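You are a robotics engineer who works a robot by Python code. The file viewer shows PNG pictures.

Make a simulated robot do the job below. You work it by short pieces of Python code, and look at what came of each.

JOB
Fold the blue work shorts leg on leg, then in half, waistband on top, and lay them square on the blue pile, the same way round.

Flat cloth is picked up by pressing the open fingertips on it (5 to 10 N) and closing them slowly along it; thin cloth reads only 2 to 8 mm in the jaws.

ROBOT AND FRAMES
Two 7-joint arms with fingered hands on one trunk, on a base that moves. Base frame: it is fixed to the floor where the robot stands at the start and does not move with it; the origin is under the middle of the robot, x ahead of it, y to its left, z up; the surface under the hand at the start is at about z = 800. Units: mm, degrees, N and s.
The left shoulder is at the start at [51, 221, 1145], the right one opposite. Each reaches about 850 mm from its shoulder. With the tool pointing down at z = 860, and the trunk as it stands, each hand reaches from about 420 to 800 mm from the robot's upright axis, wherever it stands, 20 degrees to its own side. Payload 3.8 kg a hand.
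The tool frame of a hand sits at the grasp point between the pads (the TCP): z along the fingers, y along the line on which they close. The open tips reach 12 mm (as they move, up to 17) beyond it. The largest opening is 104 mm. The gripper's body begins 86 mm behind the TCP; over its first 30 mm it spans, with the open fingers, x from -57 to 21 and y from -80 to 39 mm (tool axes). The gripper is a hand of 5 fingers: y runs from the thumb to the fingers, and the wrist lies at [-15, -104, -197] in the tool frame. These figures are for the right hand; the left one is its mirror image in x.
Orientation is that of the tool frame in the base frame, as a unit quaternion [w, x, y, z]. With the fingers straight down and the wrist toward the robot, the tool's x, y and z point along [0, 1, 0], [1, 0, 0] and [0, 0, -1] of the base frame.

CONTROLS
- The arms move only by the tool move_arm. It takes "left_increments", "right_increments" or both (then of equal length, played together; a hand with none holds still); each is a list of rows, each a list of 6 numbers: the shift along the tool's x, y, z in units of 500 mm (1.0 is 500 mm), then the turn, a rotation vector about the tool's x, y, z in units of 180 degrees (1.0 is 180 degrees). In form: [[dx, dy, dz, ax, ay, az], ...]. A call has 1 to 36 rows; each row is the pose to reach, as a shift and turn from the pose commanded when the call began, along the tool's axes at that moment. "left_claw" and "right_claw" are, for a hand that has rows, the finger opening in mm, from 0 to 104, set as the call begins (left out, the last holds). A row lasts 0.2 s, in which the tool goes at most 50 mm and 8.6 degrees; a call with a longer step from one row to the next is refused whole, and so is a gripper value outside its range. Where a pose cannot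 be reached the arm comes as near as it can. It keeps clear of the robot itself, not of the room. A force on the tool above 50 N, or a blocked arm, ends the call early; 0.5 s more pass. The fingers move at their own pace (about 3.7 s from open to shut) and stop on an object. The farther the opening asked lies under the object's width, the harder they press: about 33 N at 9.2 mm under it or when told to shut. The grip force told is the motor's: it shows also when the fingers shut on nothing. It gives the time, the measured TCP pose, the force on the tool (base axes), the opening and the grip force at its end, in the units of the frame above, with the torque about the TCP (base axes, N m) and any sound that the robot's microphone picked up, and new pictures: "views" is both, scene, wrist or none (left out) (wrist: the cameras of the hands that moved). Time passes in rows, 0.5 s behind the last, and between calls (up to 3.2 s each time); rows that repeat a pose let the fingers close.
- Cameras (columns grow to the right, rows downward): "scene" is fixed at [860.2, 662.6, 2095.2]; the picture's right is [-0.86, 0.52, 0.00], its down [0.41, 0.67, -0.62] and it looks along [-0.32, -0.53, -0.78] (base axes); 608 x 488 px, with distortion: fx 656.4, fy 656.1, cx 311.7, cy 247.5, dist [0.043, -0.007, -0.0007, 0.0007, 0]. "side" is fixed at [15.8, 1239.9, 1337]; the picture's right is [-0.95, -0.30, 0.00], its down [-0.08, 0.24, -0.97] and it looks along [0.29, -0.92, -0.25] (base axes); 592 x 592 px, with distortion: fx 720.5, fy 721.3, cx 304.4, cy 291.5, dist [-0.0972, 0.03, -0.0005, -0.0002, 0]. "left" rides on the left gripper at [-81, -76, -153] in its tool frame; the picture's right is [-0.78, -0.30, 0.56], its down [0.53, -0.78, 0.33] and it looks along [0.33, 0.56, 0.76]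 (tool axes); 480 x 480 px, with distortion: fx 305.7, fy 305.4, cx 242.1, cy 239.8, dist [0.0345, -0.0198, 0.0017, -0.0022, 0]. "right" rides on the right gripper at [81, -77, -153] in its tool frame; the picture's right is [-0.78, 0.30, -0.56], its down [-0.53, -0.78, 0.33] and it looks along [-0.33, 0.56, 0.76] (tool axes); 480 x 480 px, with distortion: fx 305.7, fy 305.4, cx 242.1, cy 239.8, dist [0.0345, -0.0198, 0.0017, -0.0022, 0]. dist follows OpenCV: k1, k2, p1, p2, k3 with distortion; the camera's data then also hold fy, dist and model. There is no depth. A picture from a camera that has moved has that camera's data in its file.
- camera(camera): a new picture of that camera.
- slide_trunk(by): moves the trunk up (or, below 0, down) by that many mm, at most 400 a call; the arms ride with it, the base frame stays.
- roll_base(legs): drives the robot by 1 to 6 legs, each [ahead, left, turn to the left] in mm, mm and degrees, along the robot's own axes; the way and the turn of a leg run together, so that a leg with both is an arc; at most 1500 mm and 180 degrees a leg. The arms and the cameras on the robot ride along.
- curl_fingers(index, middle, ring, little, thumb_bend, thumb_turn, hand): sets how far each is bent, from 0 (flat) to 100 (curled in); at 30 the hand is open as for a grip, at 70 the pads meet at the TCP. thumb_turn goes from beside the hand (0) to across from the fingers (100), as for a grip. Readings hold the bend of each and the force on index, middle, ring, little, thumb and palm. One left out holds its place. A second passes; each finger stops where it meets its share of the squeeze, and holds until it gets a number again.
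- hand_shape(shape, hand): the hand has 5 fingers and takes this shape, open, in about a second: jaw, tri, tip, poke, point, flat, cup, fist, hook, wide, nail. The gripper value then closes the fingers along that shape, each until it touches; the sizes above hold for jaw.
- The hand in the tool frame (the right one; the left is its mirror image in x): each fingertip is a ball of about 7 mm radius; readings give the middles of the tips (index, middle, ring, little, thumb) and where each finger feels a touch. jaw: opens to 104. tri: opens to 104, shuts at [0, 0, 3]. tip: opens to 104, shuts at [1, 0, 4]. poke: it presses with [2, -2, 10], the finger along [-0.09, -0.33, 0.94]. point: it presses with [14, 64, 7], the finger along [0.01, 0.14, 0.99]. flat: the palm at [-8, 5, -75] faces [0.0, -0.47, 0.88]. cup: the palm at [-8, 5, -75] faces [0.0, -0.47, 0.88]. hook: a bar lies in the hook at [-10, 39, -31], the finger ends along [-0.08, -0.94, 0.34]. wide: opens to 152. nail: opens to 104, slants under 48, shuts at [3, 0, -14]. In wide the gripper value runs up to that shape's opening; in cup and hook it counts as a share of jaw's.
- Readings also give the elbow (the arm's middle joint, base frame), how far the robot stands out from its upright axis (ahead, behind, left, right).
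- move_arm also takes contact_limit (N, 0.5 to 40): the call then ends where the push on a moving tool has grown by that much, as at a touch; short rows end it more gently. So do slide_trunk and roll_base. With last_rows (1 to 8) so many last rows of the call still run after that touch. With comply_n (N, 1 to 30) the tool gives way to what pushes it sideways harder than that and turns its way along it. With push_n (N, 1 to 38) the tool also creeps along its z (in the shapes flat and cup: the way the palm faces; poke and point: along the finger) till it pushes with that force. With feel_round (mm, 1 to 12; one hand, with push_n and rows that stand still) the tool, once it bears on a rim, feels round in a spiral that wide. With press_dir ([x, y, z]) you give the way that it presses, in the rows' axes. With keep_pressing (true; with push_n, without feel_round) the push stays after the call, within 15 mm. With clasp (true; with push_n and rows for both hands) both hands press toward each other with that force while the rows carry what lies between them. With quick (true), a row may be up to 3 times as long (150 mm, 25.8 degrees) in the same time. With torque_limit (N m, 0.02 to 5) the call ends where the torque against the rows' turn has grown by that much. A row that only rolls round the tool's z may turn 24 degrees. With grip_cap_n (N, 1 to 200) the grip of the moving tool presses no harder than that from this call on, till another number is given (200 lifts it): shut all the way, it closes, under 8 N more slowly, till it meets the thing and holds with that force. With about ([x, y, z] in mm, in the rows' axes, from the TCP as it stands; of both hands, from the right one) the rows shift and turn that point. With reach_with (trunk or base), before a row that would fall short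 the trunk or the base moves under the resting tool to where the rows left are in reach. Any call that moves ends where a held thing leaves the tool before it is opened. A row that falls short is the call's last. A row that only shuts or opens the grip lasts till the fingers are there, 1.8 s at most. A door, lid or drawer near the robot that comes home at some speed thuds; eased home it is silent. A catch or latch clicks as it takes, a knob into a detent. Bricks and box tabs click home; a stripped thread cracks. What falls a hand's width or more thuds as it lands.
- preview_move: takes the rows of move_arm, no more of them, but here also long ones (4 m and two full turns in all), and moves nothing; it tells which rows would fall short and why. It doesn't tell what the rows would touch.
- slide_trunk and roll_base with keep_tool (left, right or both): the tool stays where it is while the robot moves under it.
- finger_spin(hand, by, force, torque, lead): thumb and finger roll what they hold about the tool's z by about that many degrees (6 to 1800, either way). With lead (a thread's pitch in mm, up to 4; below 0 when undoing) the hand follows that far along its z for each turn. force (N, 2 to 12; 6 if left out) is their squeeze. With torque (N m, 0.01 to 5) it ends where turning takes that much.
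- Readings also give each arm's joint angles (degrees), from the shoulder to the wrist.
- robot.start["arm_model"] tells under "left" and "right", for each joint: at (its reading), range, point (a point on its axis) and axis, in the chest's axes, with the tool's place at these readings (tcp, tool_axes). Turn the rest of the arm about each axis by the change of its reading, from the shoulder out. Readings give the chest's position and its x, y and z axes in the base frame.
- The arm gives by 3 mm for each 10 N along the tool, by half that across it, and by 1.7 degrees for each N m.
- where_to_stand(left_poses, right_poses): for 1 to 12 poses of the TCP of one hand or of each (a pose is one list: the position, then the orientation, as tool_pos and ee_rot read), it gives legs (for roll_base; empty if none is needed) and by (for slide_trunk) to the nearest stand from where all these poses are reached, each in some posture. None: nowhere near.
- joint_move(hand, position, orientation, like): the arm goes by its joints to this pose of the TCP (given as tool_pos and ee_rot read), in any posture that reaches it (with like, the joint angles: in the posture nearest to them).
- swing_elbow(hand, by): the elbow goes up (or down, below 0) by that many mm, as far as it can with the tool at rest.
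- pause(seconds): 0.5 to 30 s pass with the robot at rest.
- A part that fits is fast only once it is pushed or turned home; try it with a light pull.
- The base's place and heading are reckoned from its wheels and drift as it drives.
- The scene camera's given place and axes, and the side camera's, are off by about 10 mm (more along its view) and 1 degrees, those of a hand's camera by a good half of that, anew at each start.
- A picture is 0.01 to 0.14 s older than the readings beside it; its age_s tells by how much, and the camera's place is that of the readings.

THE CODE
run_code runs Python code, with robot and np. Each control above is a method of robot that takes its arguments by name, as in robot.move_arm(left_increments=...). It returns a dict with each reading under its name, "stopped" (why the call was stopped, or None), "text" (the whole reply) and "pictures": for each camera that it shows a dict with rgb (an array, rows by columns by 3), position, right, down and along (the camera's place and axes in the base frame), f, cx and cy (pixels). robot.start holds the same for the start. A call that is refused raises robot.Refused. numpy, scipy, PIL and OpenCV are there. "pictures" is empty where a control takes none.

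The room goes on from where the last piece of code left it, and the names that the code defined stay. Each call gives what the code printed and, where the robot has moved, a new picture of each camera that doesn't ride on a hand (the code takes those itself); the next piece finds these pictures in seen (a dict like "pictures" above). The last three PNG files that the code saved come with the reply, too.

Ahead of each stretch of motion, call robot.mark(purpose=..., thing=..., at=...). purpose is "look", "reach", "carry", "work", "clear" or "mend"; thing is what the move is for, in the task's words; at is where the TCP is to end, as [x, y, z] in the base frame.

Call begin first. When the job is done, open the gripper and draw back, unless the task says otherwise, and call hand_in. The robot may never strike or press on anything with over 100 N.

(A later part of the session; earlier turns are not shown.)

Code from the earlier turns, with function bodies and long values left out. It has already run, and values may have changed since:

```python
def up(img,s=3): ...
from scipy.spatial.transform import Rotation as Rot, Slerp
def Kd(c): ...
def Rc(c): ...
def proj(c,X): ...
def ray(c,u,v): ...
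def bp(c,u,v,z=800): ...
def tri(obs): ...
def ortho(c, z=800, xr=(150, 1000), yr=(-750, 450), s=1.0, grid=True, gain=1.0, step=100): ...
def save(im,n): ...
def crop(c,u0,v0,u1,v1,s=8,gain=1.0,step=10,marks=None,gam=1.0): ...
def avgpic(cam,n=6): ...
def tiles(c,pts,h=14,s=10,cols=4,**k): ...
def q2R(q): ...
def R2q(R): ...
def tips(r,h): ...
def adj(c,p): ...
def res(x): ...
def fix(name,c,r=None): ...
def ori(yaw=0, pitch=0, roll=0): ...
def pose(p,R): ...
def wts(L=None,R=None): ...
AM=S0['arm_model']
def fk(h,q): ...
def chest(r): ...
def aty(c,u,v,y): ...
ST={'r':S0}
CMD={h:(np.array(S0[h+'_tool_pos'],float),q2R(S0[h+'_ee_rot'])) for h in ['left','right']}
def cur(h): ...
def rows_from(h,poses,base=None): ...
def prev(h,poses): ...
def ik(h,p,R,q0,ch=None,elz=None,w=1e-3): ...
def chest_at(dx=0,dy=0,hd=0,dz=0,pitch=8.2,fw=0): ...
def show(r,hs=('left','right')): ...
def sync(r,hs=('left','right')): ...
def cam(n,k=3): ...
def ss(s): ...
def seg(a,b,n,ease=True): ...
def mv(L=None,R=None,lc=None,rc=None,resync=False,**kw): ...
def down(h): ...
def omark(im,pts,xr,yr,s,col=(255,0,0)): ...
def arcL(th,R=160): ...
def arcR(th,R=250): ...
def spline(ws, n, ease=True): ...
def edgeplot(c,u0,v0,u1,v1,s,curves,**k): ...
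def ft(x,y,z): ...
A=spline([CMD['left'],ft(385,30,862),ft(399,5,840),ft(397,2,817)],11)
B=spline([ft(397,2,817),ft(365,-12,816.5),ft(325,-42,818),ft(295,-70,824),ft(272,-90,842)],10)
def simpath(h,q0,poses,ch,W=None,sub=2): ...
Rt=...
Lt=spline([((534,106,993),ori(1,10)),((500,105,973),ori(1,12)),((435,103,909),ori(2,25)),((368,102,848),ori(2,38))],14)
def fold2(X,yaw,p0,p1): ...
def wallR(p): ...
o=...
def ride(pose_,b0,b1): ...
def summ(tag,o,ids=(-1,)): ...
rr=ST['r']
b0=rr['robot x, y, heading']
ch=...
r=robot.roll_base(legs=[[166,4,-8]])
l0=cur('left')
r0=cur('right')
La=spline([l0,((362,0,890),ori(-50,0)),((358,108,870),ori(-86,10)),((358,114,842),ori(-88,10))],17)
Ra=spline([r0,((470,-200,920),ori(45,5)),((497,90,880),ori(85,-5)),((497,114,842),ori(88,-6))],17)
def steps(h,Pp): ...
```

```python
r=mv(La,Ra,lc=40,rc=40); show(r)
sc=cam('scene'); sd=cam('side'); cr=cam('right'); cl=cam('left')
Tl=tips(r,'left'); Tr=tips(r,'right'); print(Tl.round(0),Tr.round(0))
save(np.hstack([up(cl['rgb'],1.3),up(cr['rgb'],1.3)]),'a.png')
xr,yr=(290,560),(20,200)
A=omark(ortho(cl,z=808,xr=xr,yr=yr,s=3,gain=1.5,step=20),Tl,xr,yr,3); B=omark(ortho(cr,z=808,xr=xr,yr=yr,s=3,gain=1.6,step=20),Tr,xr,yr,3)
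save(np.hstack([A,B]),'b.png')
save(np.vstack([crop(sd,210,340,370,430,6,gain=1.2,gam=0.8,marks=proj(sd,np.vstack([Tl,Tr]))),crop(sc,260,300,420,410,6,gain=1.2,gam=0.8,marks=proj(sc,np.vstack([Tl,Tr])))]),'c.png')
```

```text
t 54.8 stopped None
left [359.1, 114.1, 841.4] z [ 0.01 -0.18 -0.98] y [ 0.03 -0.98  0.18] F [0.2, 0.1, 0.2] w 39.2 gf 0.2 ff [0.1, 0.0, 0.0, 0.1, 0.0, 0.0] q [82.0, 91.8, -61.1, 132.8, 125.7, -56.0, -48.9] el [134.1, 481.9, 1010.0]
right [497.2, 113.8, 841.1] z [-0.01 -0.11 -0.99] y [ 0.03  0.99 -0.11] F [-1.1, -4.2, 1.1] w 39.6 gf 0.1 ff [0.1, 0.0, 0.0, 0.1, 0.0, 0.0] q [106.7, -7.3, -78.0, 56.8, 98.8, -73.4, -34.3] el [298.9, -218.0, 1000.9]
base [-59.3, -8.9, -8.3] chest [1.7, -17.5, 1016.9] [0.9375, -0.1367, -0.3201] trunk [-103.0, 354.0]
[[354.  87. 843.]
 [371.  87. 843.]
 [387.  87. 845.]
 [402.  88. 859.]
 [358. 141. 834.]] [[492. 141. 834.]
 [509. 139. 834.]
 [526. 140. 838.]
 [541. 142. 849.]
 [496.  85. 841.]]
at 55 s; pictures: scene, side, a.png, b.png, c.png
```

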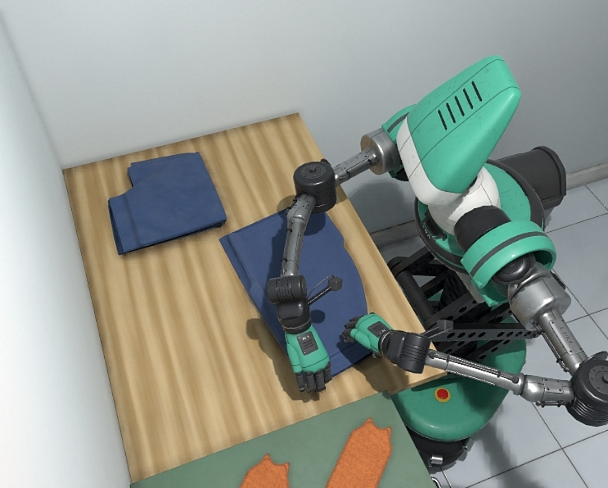

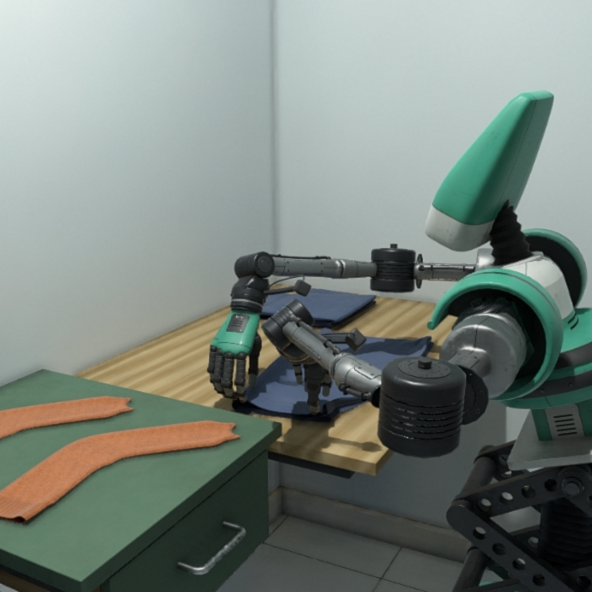

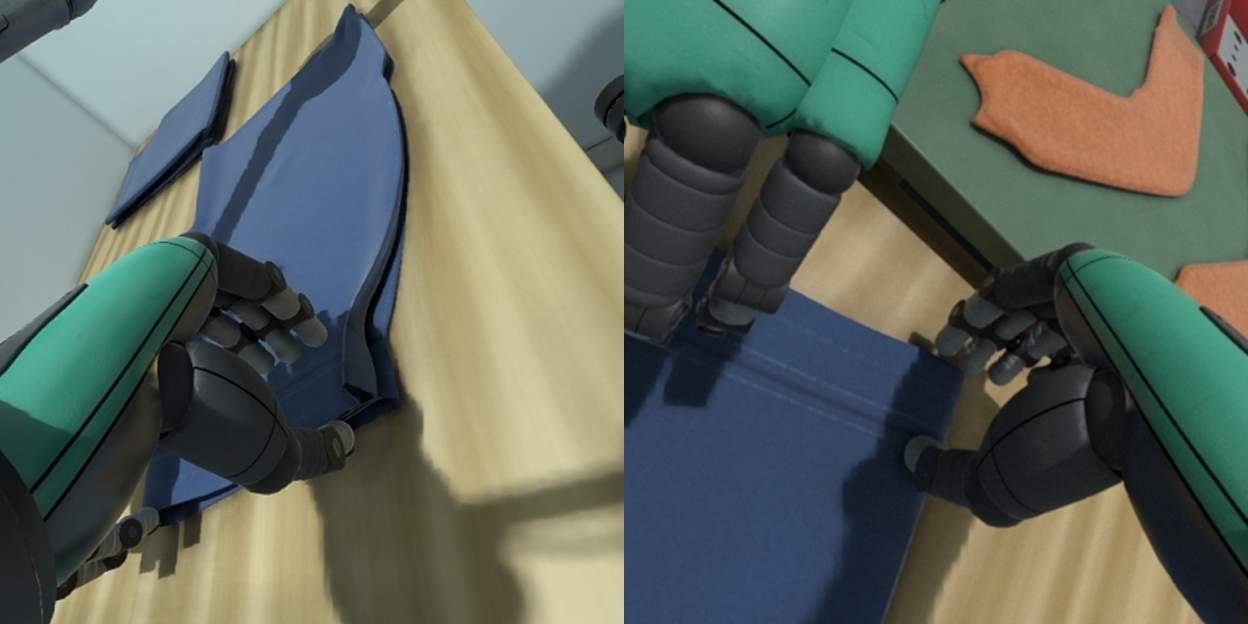

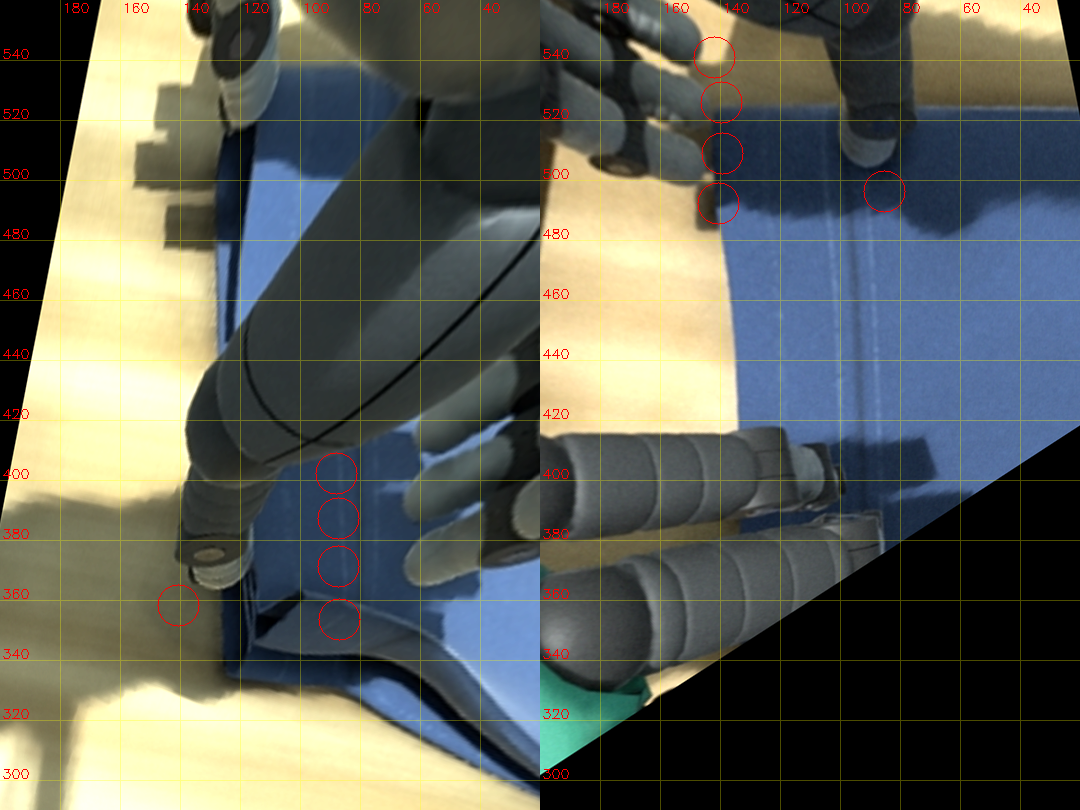

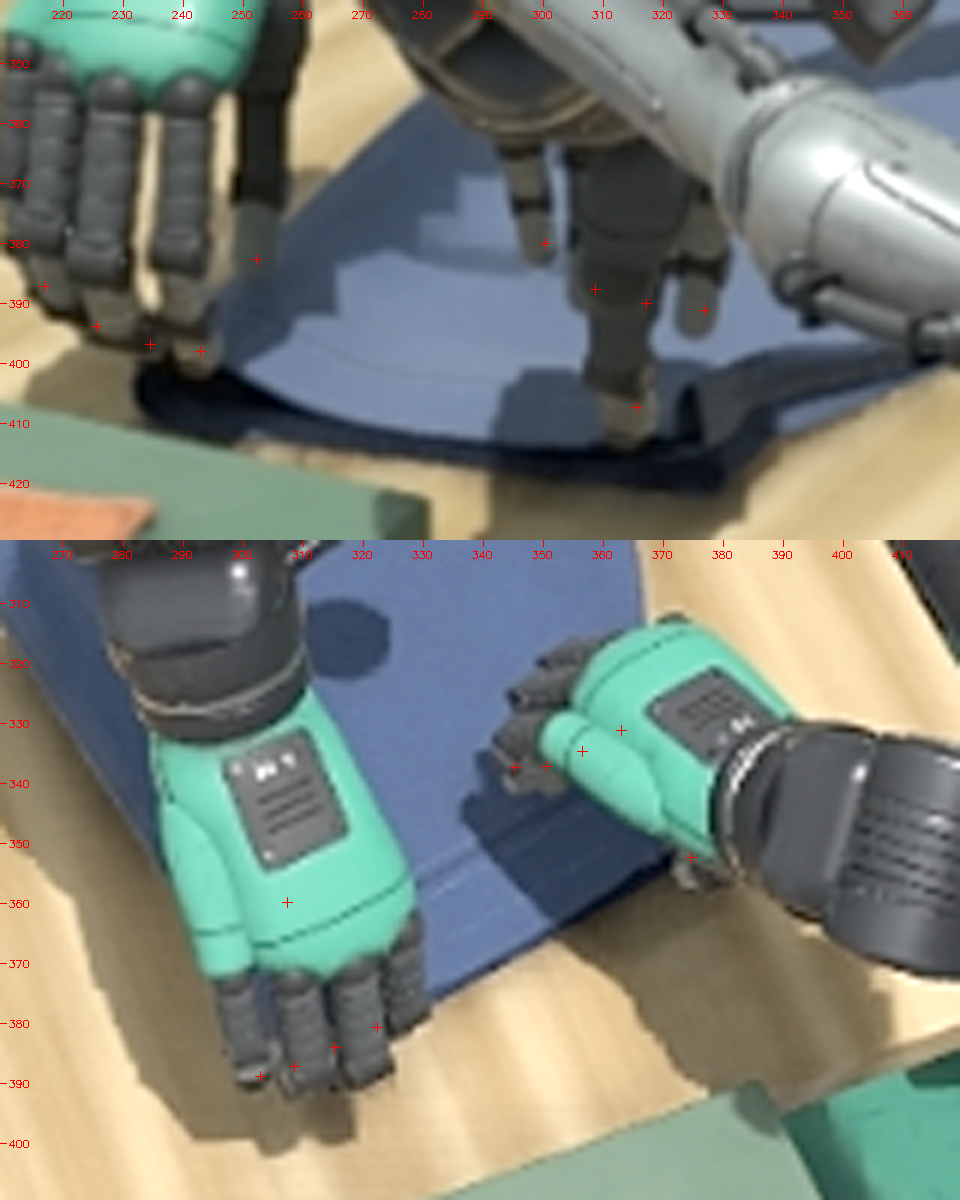

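```python
robot.mark(purpose='reach',thing='waistband of the blue work shorts',at=[497,118,816])
gl=(np.array([361,110,816.]),ori(-88,8)); gr=(np.array([497,118,816.]),ori(88,-6))
ml=(np.array([361,110,830.]),gl[1]); mr=(np.array([497,118,833.]),gr[1])
L=spline([CMD['left'],ml,gl],5)+[gl]*2; R=spline([CMD['right'],mr,gr],5)+[gr]*2
r=mv(L,R,push_n=8); show(r)
Tl=tips(r,'left'); Tr=tips(r,'right'); print(Tl.round(1),Tr.round(1)); print(r['left_ft_torque'],r['right_ft_torque'])
cr=cam('right'); cl=cam('left'); sd=cam('side')
save(np.hstack([crop(cl,120,180,360,420,3,gam=0.7,step=0),crop(cr,140,180,380,420,3,gam=0.6,step=0)]),'a.png')
save(crop(sd,210,350,370,440,7,gain=1.3,gam=0.7),'c.png')
```

```text
t 56.7 stopped None
left [361.6, 108.7, 816.8] z [ 0.   -0.13 -0.99] y [ 0.03 -0.99  0.13] F [0.3, 0.8, 9.7] w 38.8 gf 0.0 ff [0.0, 0.0, 0.1, 0.0, 9.2, 0.0] q [79.6, 88.7, -62.0, 132.5, 119.3, -55.3, -46.0] el [148.0, 479.1, 1001.0]
right [497.2, 118.0, 816.2] z [-0.01 -0.09 -1.  ] y [ 0.04  1.   -0.09] F [1.7, -4.2, 12.7] w 39.6 gf 0.1 ff [8.3, 2.7, 0.0, 0.0, 0.0, 0.0] q [103.6, -7.4, -78.5, 56.9, 96.9, -71.0, -34.9] el [299.0, -218.0, 985.2]
base [-59.3, -9.0, -8.3] chest [0.6, -18.0, 1016.9] [0.9378, -0.1367, -0.319] trunk [-103.0, 354.0]
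[[356.   81.5 816.8]
 [373.8  81.7 817.2]
 [389.7  81.6 819.6]
 [404.7  81.7 832.9]
 [360.9 134.8 810.6]] [[492.6 143.9 809.5]
 [508.9 145.4 809.7]
 [525.7 143.8 813.1]
 [541.  146.  825. ]
 [496.3  89.5 816.1]]
[0.21, 0.05, -0.04] [0.78, -0.17, -0.2]
at 57 s; pictures: scene, side, a.png, c.png
```

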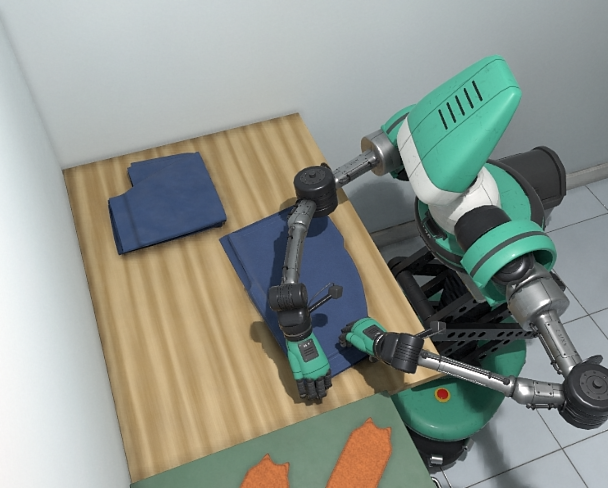

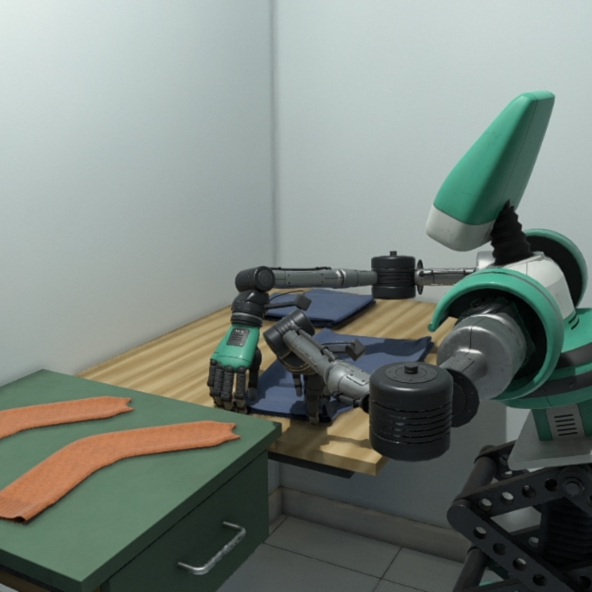

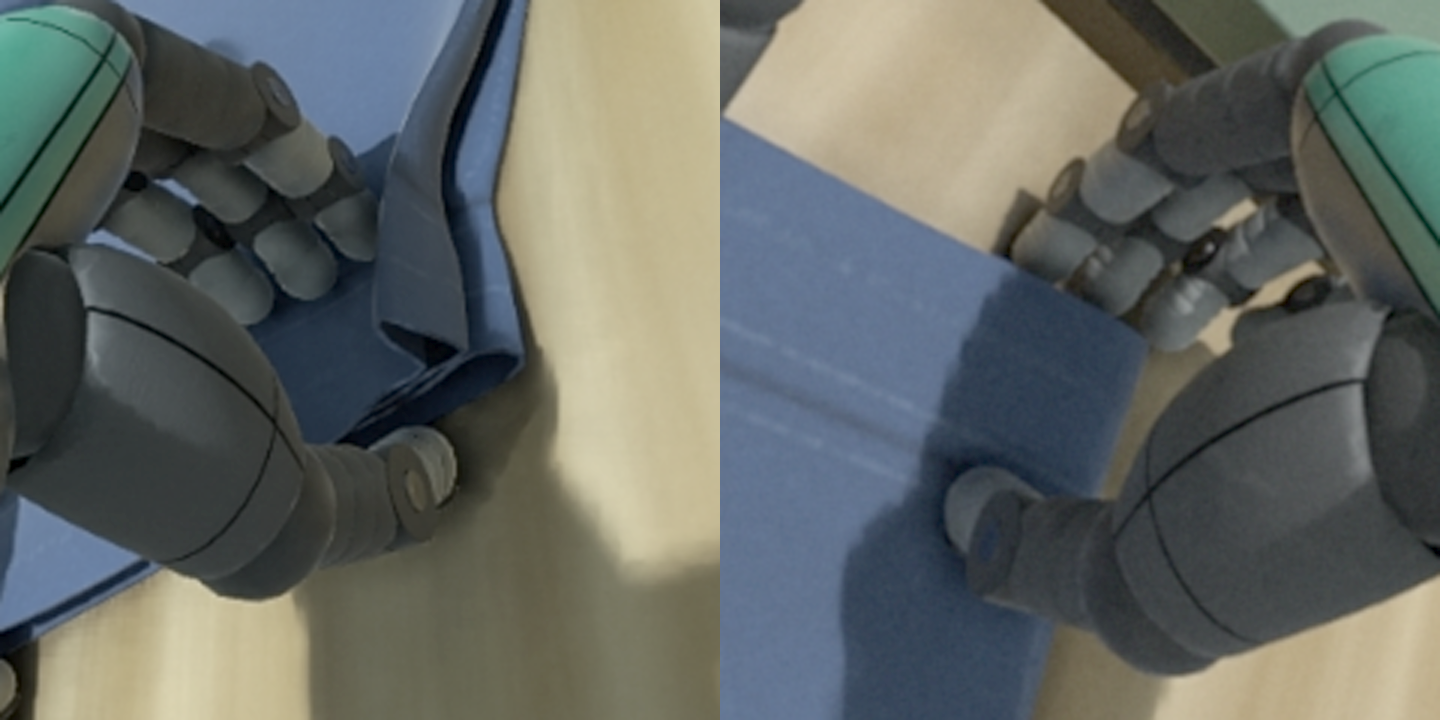

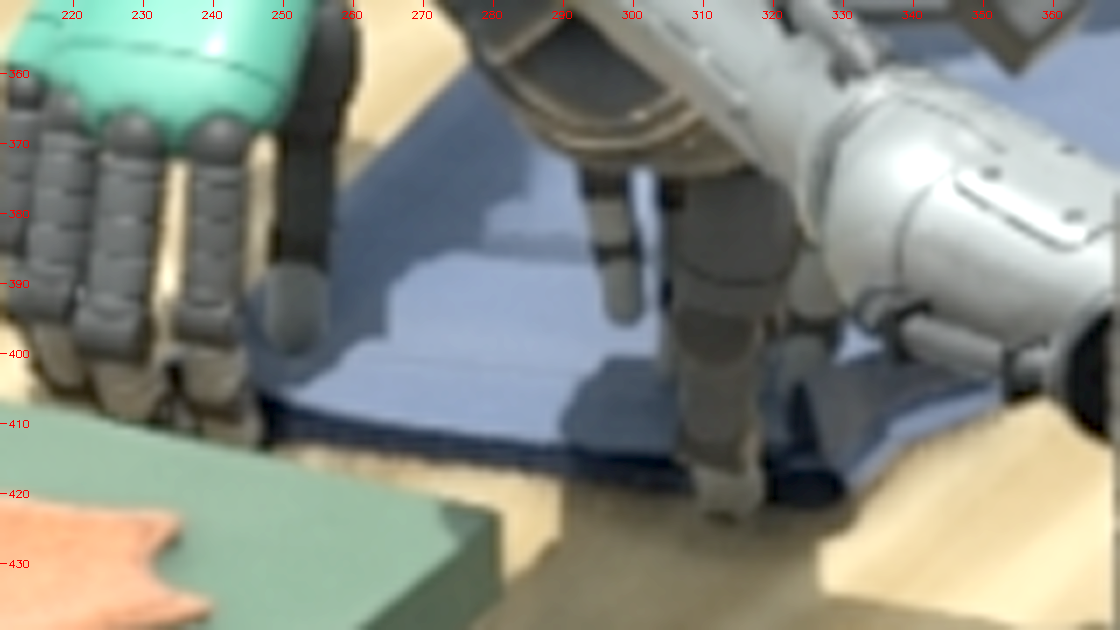

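```python
robot.mark(purpose='work',thing='pinch the waistband of the blue work shorts',at=[497,100,815])
def turn(h,R1,dp=(0,0,0)): return (CMD[h][0]+np.array(dp,float),R1)
gl=turn('left',ori(-88,3.5),(0,0,-1)); gr=turn('right',ori(88,-1.3),(0,0,-1))
r=mv([gl]*2,[gr]*2,push_n=8); show(r); print(tips(r,'left').round(1),tips(r,'right').round(1))
pl,Rl=CMD['left']; pr,Rr=CMD['right']
fr=[0.05,0.2,0.35,0.5,0.65,0.8,0.93,1,1]
L=[(pl+np.array([0,-16,0])*f,Rl) for f in fr]; R=[(pr+np.array([0,-17,0])*f,Rr) for f in fr]
r=mv(L,R,lc=0,rc=0,push_n=8); show(r); print(tips(r,'left').round(1),tips(r,'right').round(1))
cr=cam('right'); cl=cam('left'); sd=cam('side')
save(np.hstack([crop(cl,120,180,360,420,3,gam=0.7,step=0),crop(cr,140,180,380,420,3,gam=0.6,step=0)]),'a.png')
save(crop(sd,210,350,370,440,7,gain=1.3,gam=0.7),'c.png')
```

```text
t 57.8 stopped None
left [361.5, 108.5, 815.6] z [ 0.01 -0.07 -1.  ] y [ 0.03 -1.    0.07] F [-0.4, 0.6, 4.7] w 42.0 gf 0.0 ff [0.0, 0.0, 0.0, 0.0, 0.5, 0.0] q [80.3, 86.7, -61.2, 133.0, 114.8, -58.0, -41.2] el [156.1, 476.0, 997.0]
right [496.1, 117.5, 816.2] z [ 0.01 -0.04 -1.  ] y [ 0.03  1.   -0.04] F [-0.1, -5.0, 9.8] w 40.4 gf 0.0 ff [0.1, 0.0, 0.0, 0.0, 0.0, 0.1] q [102.1, -4.7, -77.5, 60.7, 96.7, -68.6, -34.8] el [299.0, -230.8, 977.9]
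base [-59.4, -8.9, -8.3] chest [0.7, -17.8, 1017.0] [0.9378, -0.1365, -0.3192] trunk [-103.0, 354.0]
[[355.9  81.3 814. ]
 [373.2  81.1 814.9]
 [389.6  81.3 816.9]
 [404.6  80.6 830.2]
 [359.8 138.7 809.7]] [[490.8 144.8 811.3]
 [507.8 143.4 811.1]
 [524.6 143.5 814.8]
 [539.7 145.1 827. ]
 [496.1  89.9 814.7]]
t 61.8 stopped None
left [362.8, 94.0, 816.9] z [ 0.01 -0.07 -1.  ] y [ 0.04 -1.    0.07] F [2.8, 2.6, 7.3] w 4.0 gf 32.7 ff [0.1, 0.0, 0.0, 0.0, 0.0, 0.1] q [80.7, 83.3, -60.8, 133.0, 111.7, -58.4, -36.7] el [171.0, 470.9, 988.8]
right [494.7, 103.5, 816.8] z [ 0.   -0.03 -1.  ] y [ 0.03  1.   -0.03] F [-3.5, -1.8, 8.0] w 0.0 gf 33.1 ff [0.0, 0.0, 0.1, 0.0, 0.1, 0.0] q [101.3, -1.5, -76.9, 64.1, 96.7, -68.9, -34.7] el [298.9, -246.9, 973.9]
base [-59.3, -8.9, -8.3] chest [0.6, -17.3, 1017.1] [0.9379, -0.1367, -0.3189] trunk [-103.0, 354.0]
[[355.   80.3 813.3]
 [375.1  85.2 814.2]
 [389.3  89.1 817.5]
 [405.6  89.7 830.1]
 [360.7  92.6 817.8]] [[487.9 103.4 814.4]
 [505.1 103.  811.5]
 [522.5 102.7 816.2]
 [537.3 104.5 829.1]
 [494.3  87.8 815.2]]
at 62 s; pictures: scene, side, a.png, c.png
```

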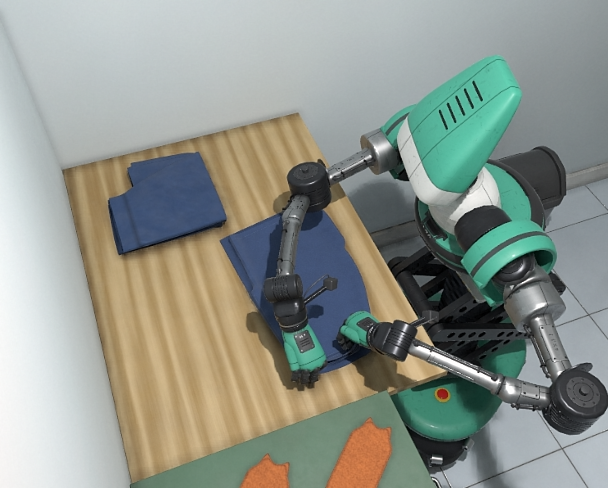

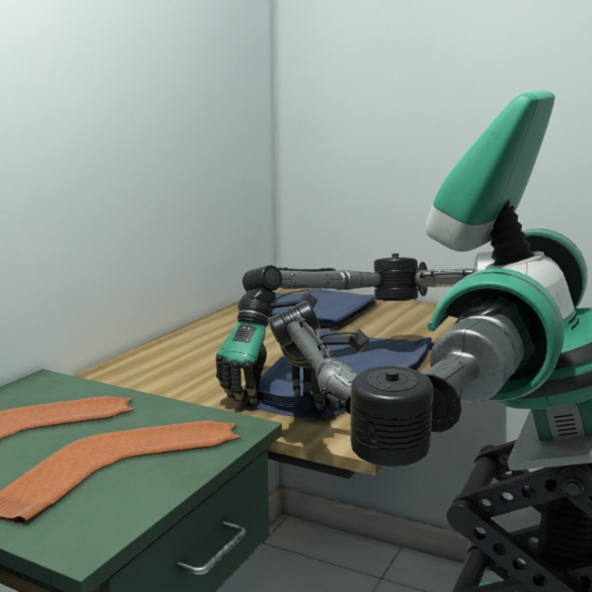

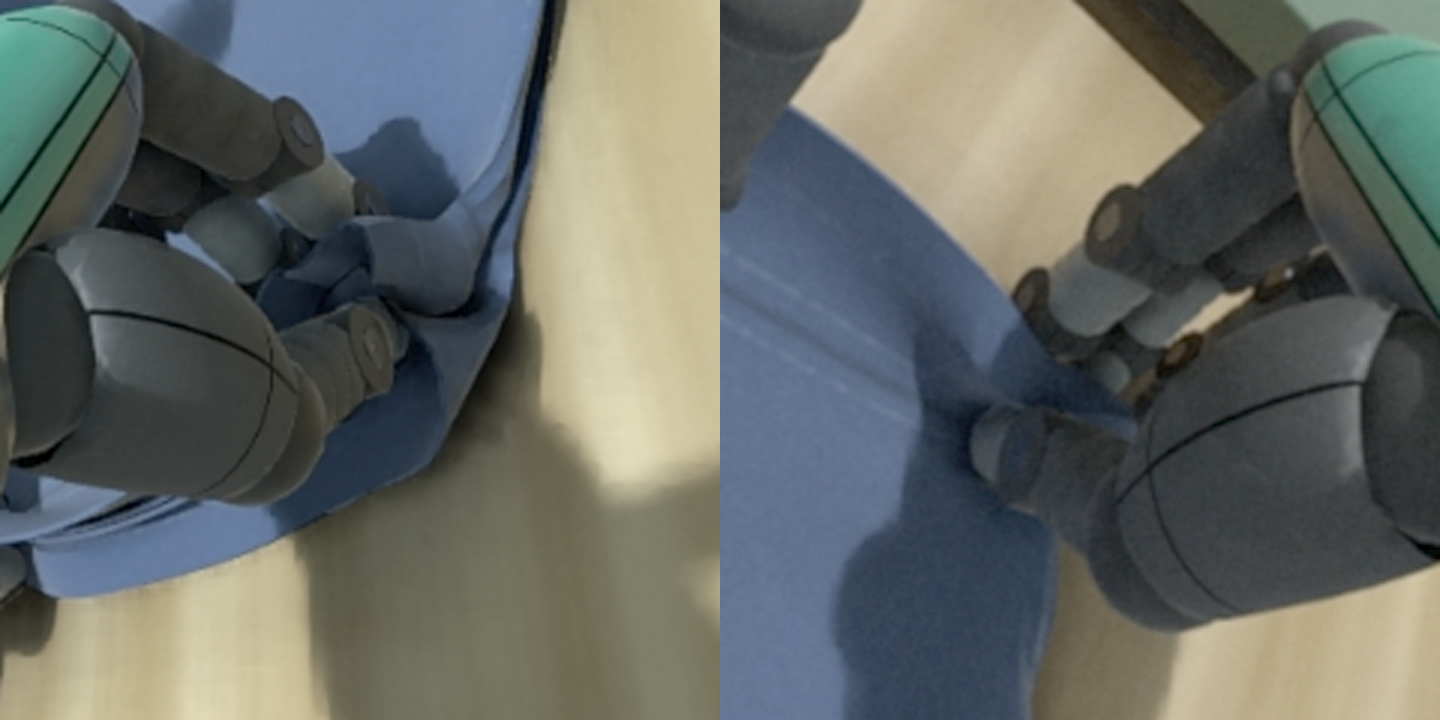

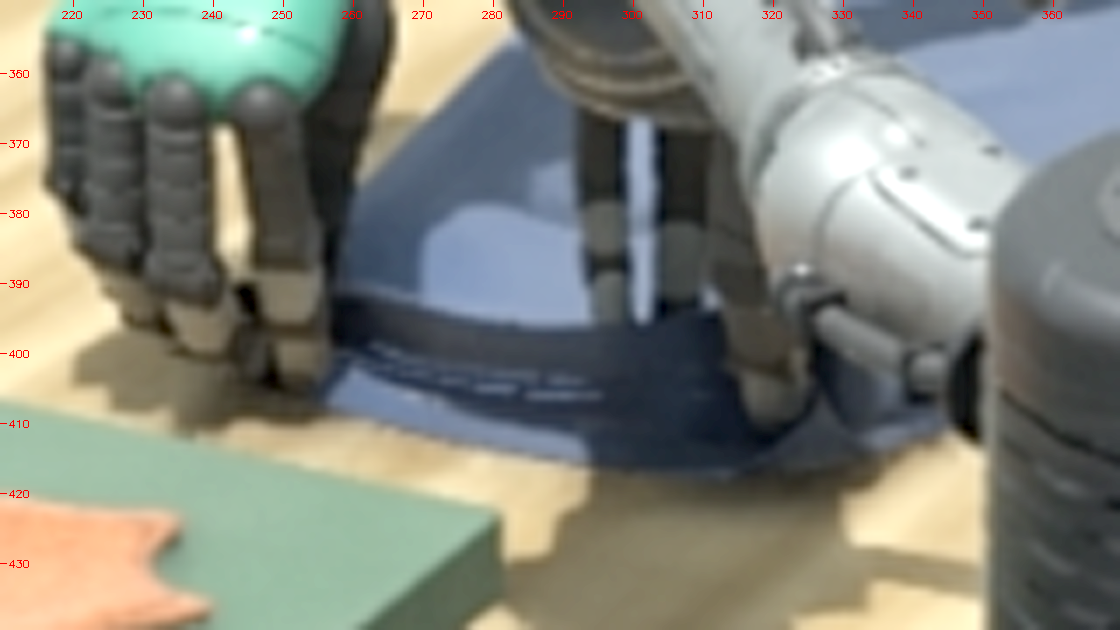

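```python
robot.mark(purpose='work',thing='fold the blue work shorts in half, waistband on top',at=[498,-108,1025])
l0=CMD['left']; r0=CMD['right']
L=spline([l0,(l0[0]+[0,0,18],l0[1]),((361,72,868),ori(-88,4)),((361,35,905),ori(-88,3))],7)
R=spline([r0,(r0[0]+[0,0,18],r0[1]),((496,80,868),ori(88,-1)),((496,43,905),ori(88,0))],7)
r=mv(L,R,resync=True); show(r)
sc=cam('scene'); cr=cam('right'); cl=cam('left'); sd=cam('side')
save(np.hstack([crop(cl,60,140,400,480,2,gam=0.7,step=0),crop(cr,60,140,400,480,2,gam=0.6,step=0)]),'a.png')
save(crop(sd,210,310,390,440,7,gain=1.3,gam=0.7),'c.png')
save(crop(sc,210,190,410,410,5,gain=1.3,gam=0.8),'b.png')
```

```text
t 63.7 stopped None
left [361.7, 33.7, 902.1] z [-0.   -0.05 -1.  ] y [ 0.03 -1.    0.05] F [4.3, -0.1, -0.4] w 4.0 gf 33.2 ff [0.0, 0.1, 0.1, 0.1, 0.0, 0.1] q [92.3, 66.1, -55.0, 129.7, 109.3, -71.3, -16.7] el [246.0, 430.2, 981.0]
right [497.8, 41.0, 901.4] z [-0.   -0.01 -1.  ] y [ 0.04  1.   -0.01] F [-5.6, -4.0, 0.2] w 0.0 gf 32.6 ff [0.0, 0.1, 0.1, 0.0, 0.1, 0.0] q [106.7, 7.7, -70.2, 70.4, 102.0, -77.1, -34.1] el [296.1, -295.0, 1004.2]
base [-59.3, -9.0, -8.3] chest [1.8, -17.5, 1016.7] [0.9373, -0.1366, -0.3205] trunk [-103.0, 354.0]
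at 64 s; pictures: scene, side, a.png, c.png, b.png
```

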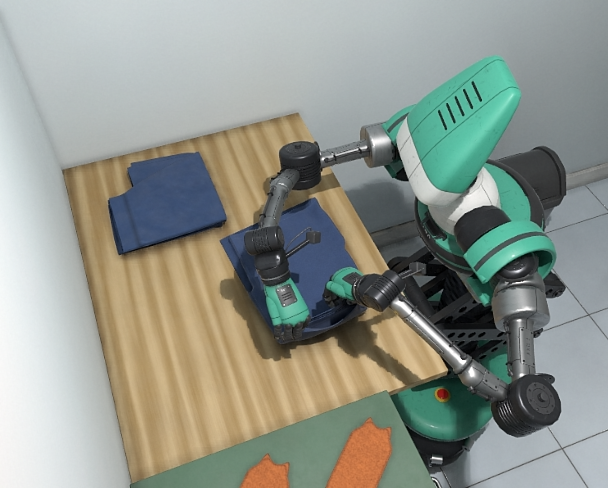

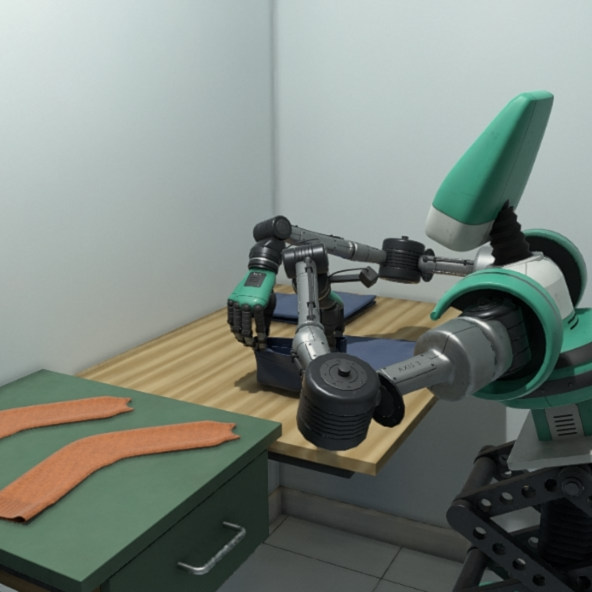

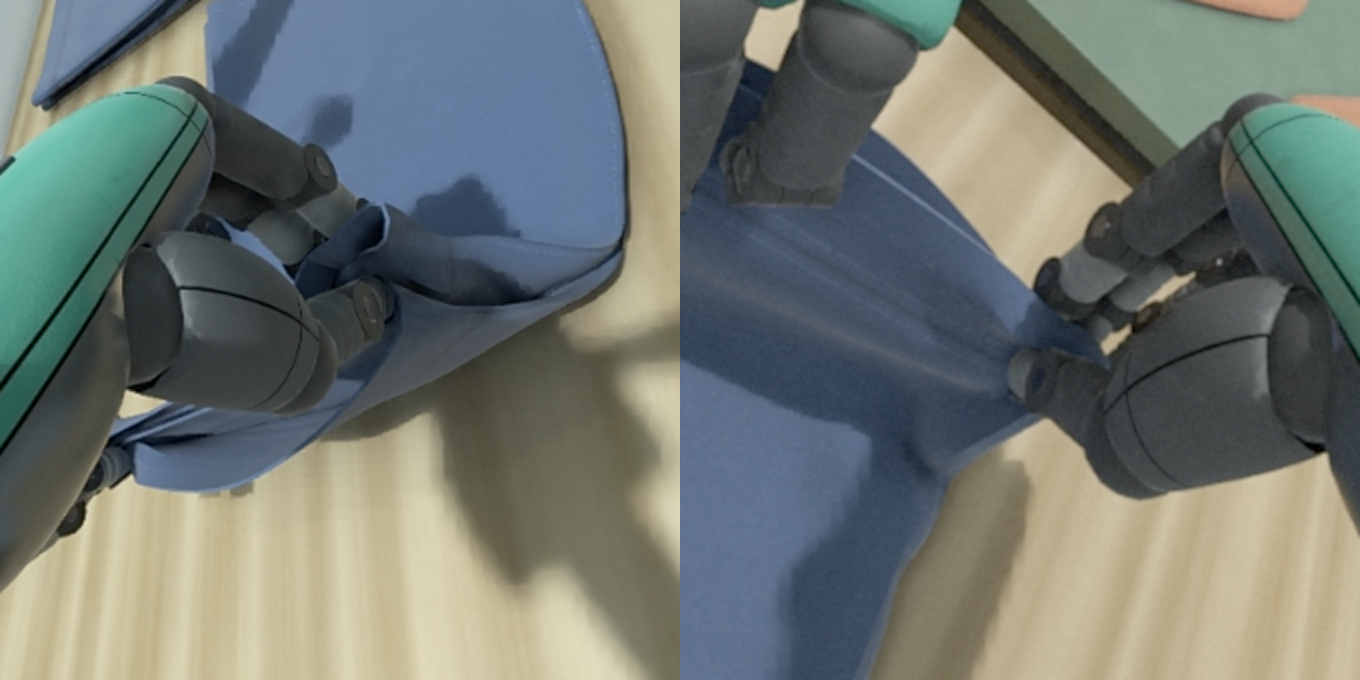

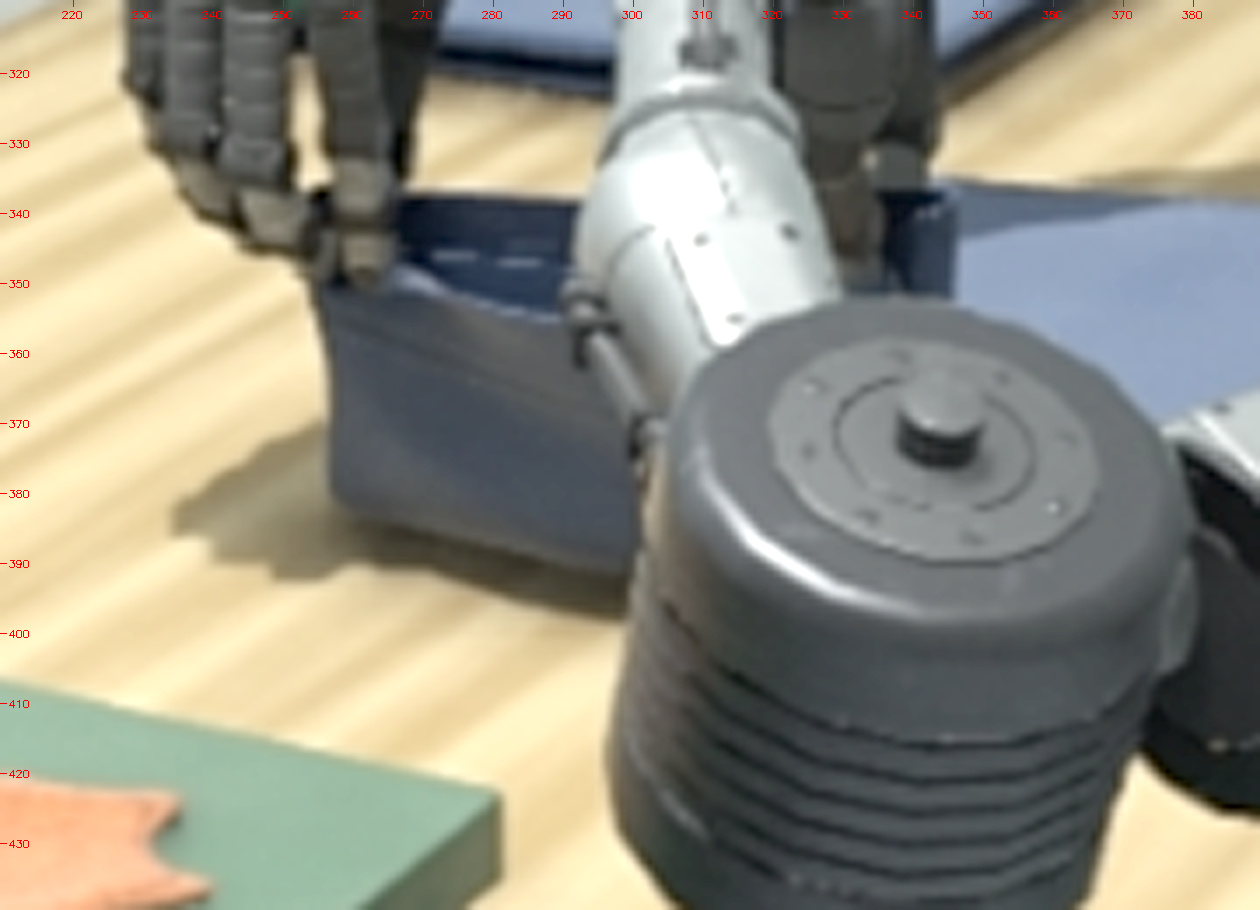

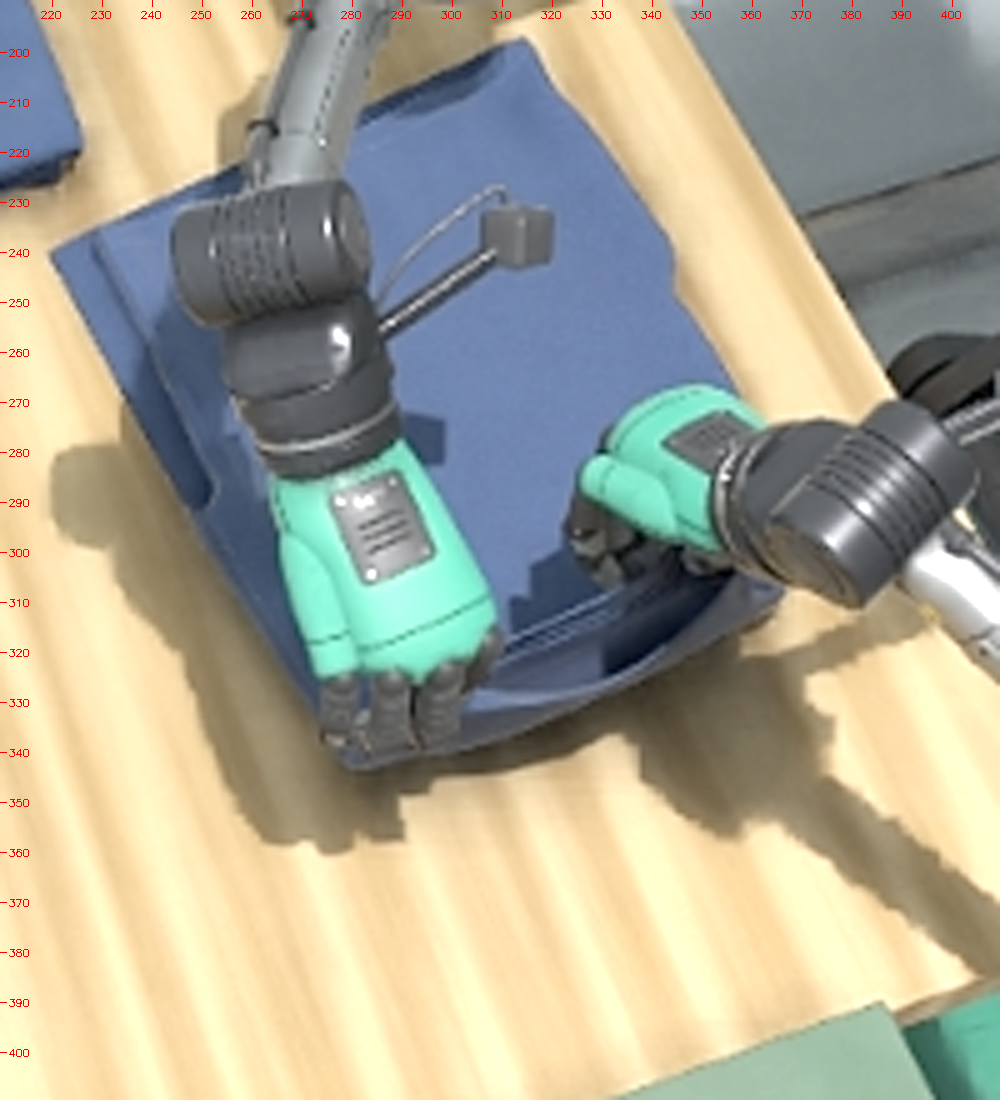

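```python
L=spline([CMD['left'],((363,-54,983),ori(-88,1)),((364,-112,1025),ori(-88,0)),((365,-152,1008),ori(-89,-2)),((366,-264,901),ori(-89,-7))],15)
R=spline([CMD['right'],((496,-47,983),ori(88,0)),((497,-105,1025),ori(88,2)),((498,-145,1008),ori(88,6)),((499,-257,901),ori(89,22))],15)
print(steps('left',L),steps('right',R))
ch=chest(ST['r']); summ('L',simpath('left',ST['r']['left_joint angles'],L,ch)); summ('R',simpath('right',ST['r']['right_joint angles'],R,ch))
print(robot.preview_move(left_increments=rows_from('left',L),right_increments=rows_from('right',R))['text'][:300])
robot.mark(purpose='work',thing='fold the blue work shorts in half, waistband on top',at=[499,-257,901])
r=mv(L,R); show(r)
sc=cam('scene'); cr=cam('right'); cl=cam('left'); sd=cam('side')
save(np.hstack([up(cl['rgb'],1.3),up(cr['rgb'],1.3)]),'a.png')
save(crop(sd,240,260,460,410,6,gain=1.3,gam=0.7),'c.png')
save(ortho(sc,z=812,xr=(180,620),yr=(-480,0),s=2.4,gain=1.3,step=50),'b.png')
```

```text
(np.float64(33.7), np.float64(1.4)) (np.float64(35.1), np.float64(3.1))
L maxerr 0.2 minz 982 wall 838 [([112, 2, -77, 84, 91, -74, 2], [357, 135, 1030])]
R maxerr 0.2 minz 948 wall 227 [([90, 44, -51, 71, 125, -90, -68], [198, -458, 948])]
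every row is in reach
left fingertips at the last pose, as now bent (base frame): [[356.0, -276.0, 894.0], [374.0, -272.0, 895.0], [391.0, -269.0, 898.0], [407.0, -271.0, 911.0], [361.0, -265.0, 901.0]]
right fingertips at the last pose, as now bent (base frame): [[496.0, -255.0, 897.0], [513.0, -25
t 67.5 stopped None
left [364.3, -264.0, 900.2] z [-0.01  0.12 -0.99] y [ 0.02 -0.99 -0.12] F [0.7, 0.5, -0.6] w 4.0 gf 32.7 ff [0.0, 0.0, 0.0, 0.0, 0.0, 0.0] q [112.9, 2.2, -77.2, 84.5, 91.9, -73.2, 2.6] el [357.1, 136.1, 1032.1]
right [501.3, -258.4, 899.7] z [ 0.    0.38 -0.93] y [0.01 0.93 0.38] F [-1.8, -4.4, 0.3] w 0.0 gf 32.7 ff [0.0, 0.0, 0.1, 0.1, 0.0, 0.0] q [89.6, 43.3, -50.3, 70.1, 124.6, -91.1, -68.6] el [199.9, -455.7, 947.8]
base [-59.3, -9.0, -8.3] chest [1.8, -17.8, 1016.9] [0.9374, -0.1366, -0.3203] trunk [-103.0, 354.0]
at 68 s; pictures: scene, side, a.png, c.png, b.png
```

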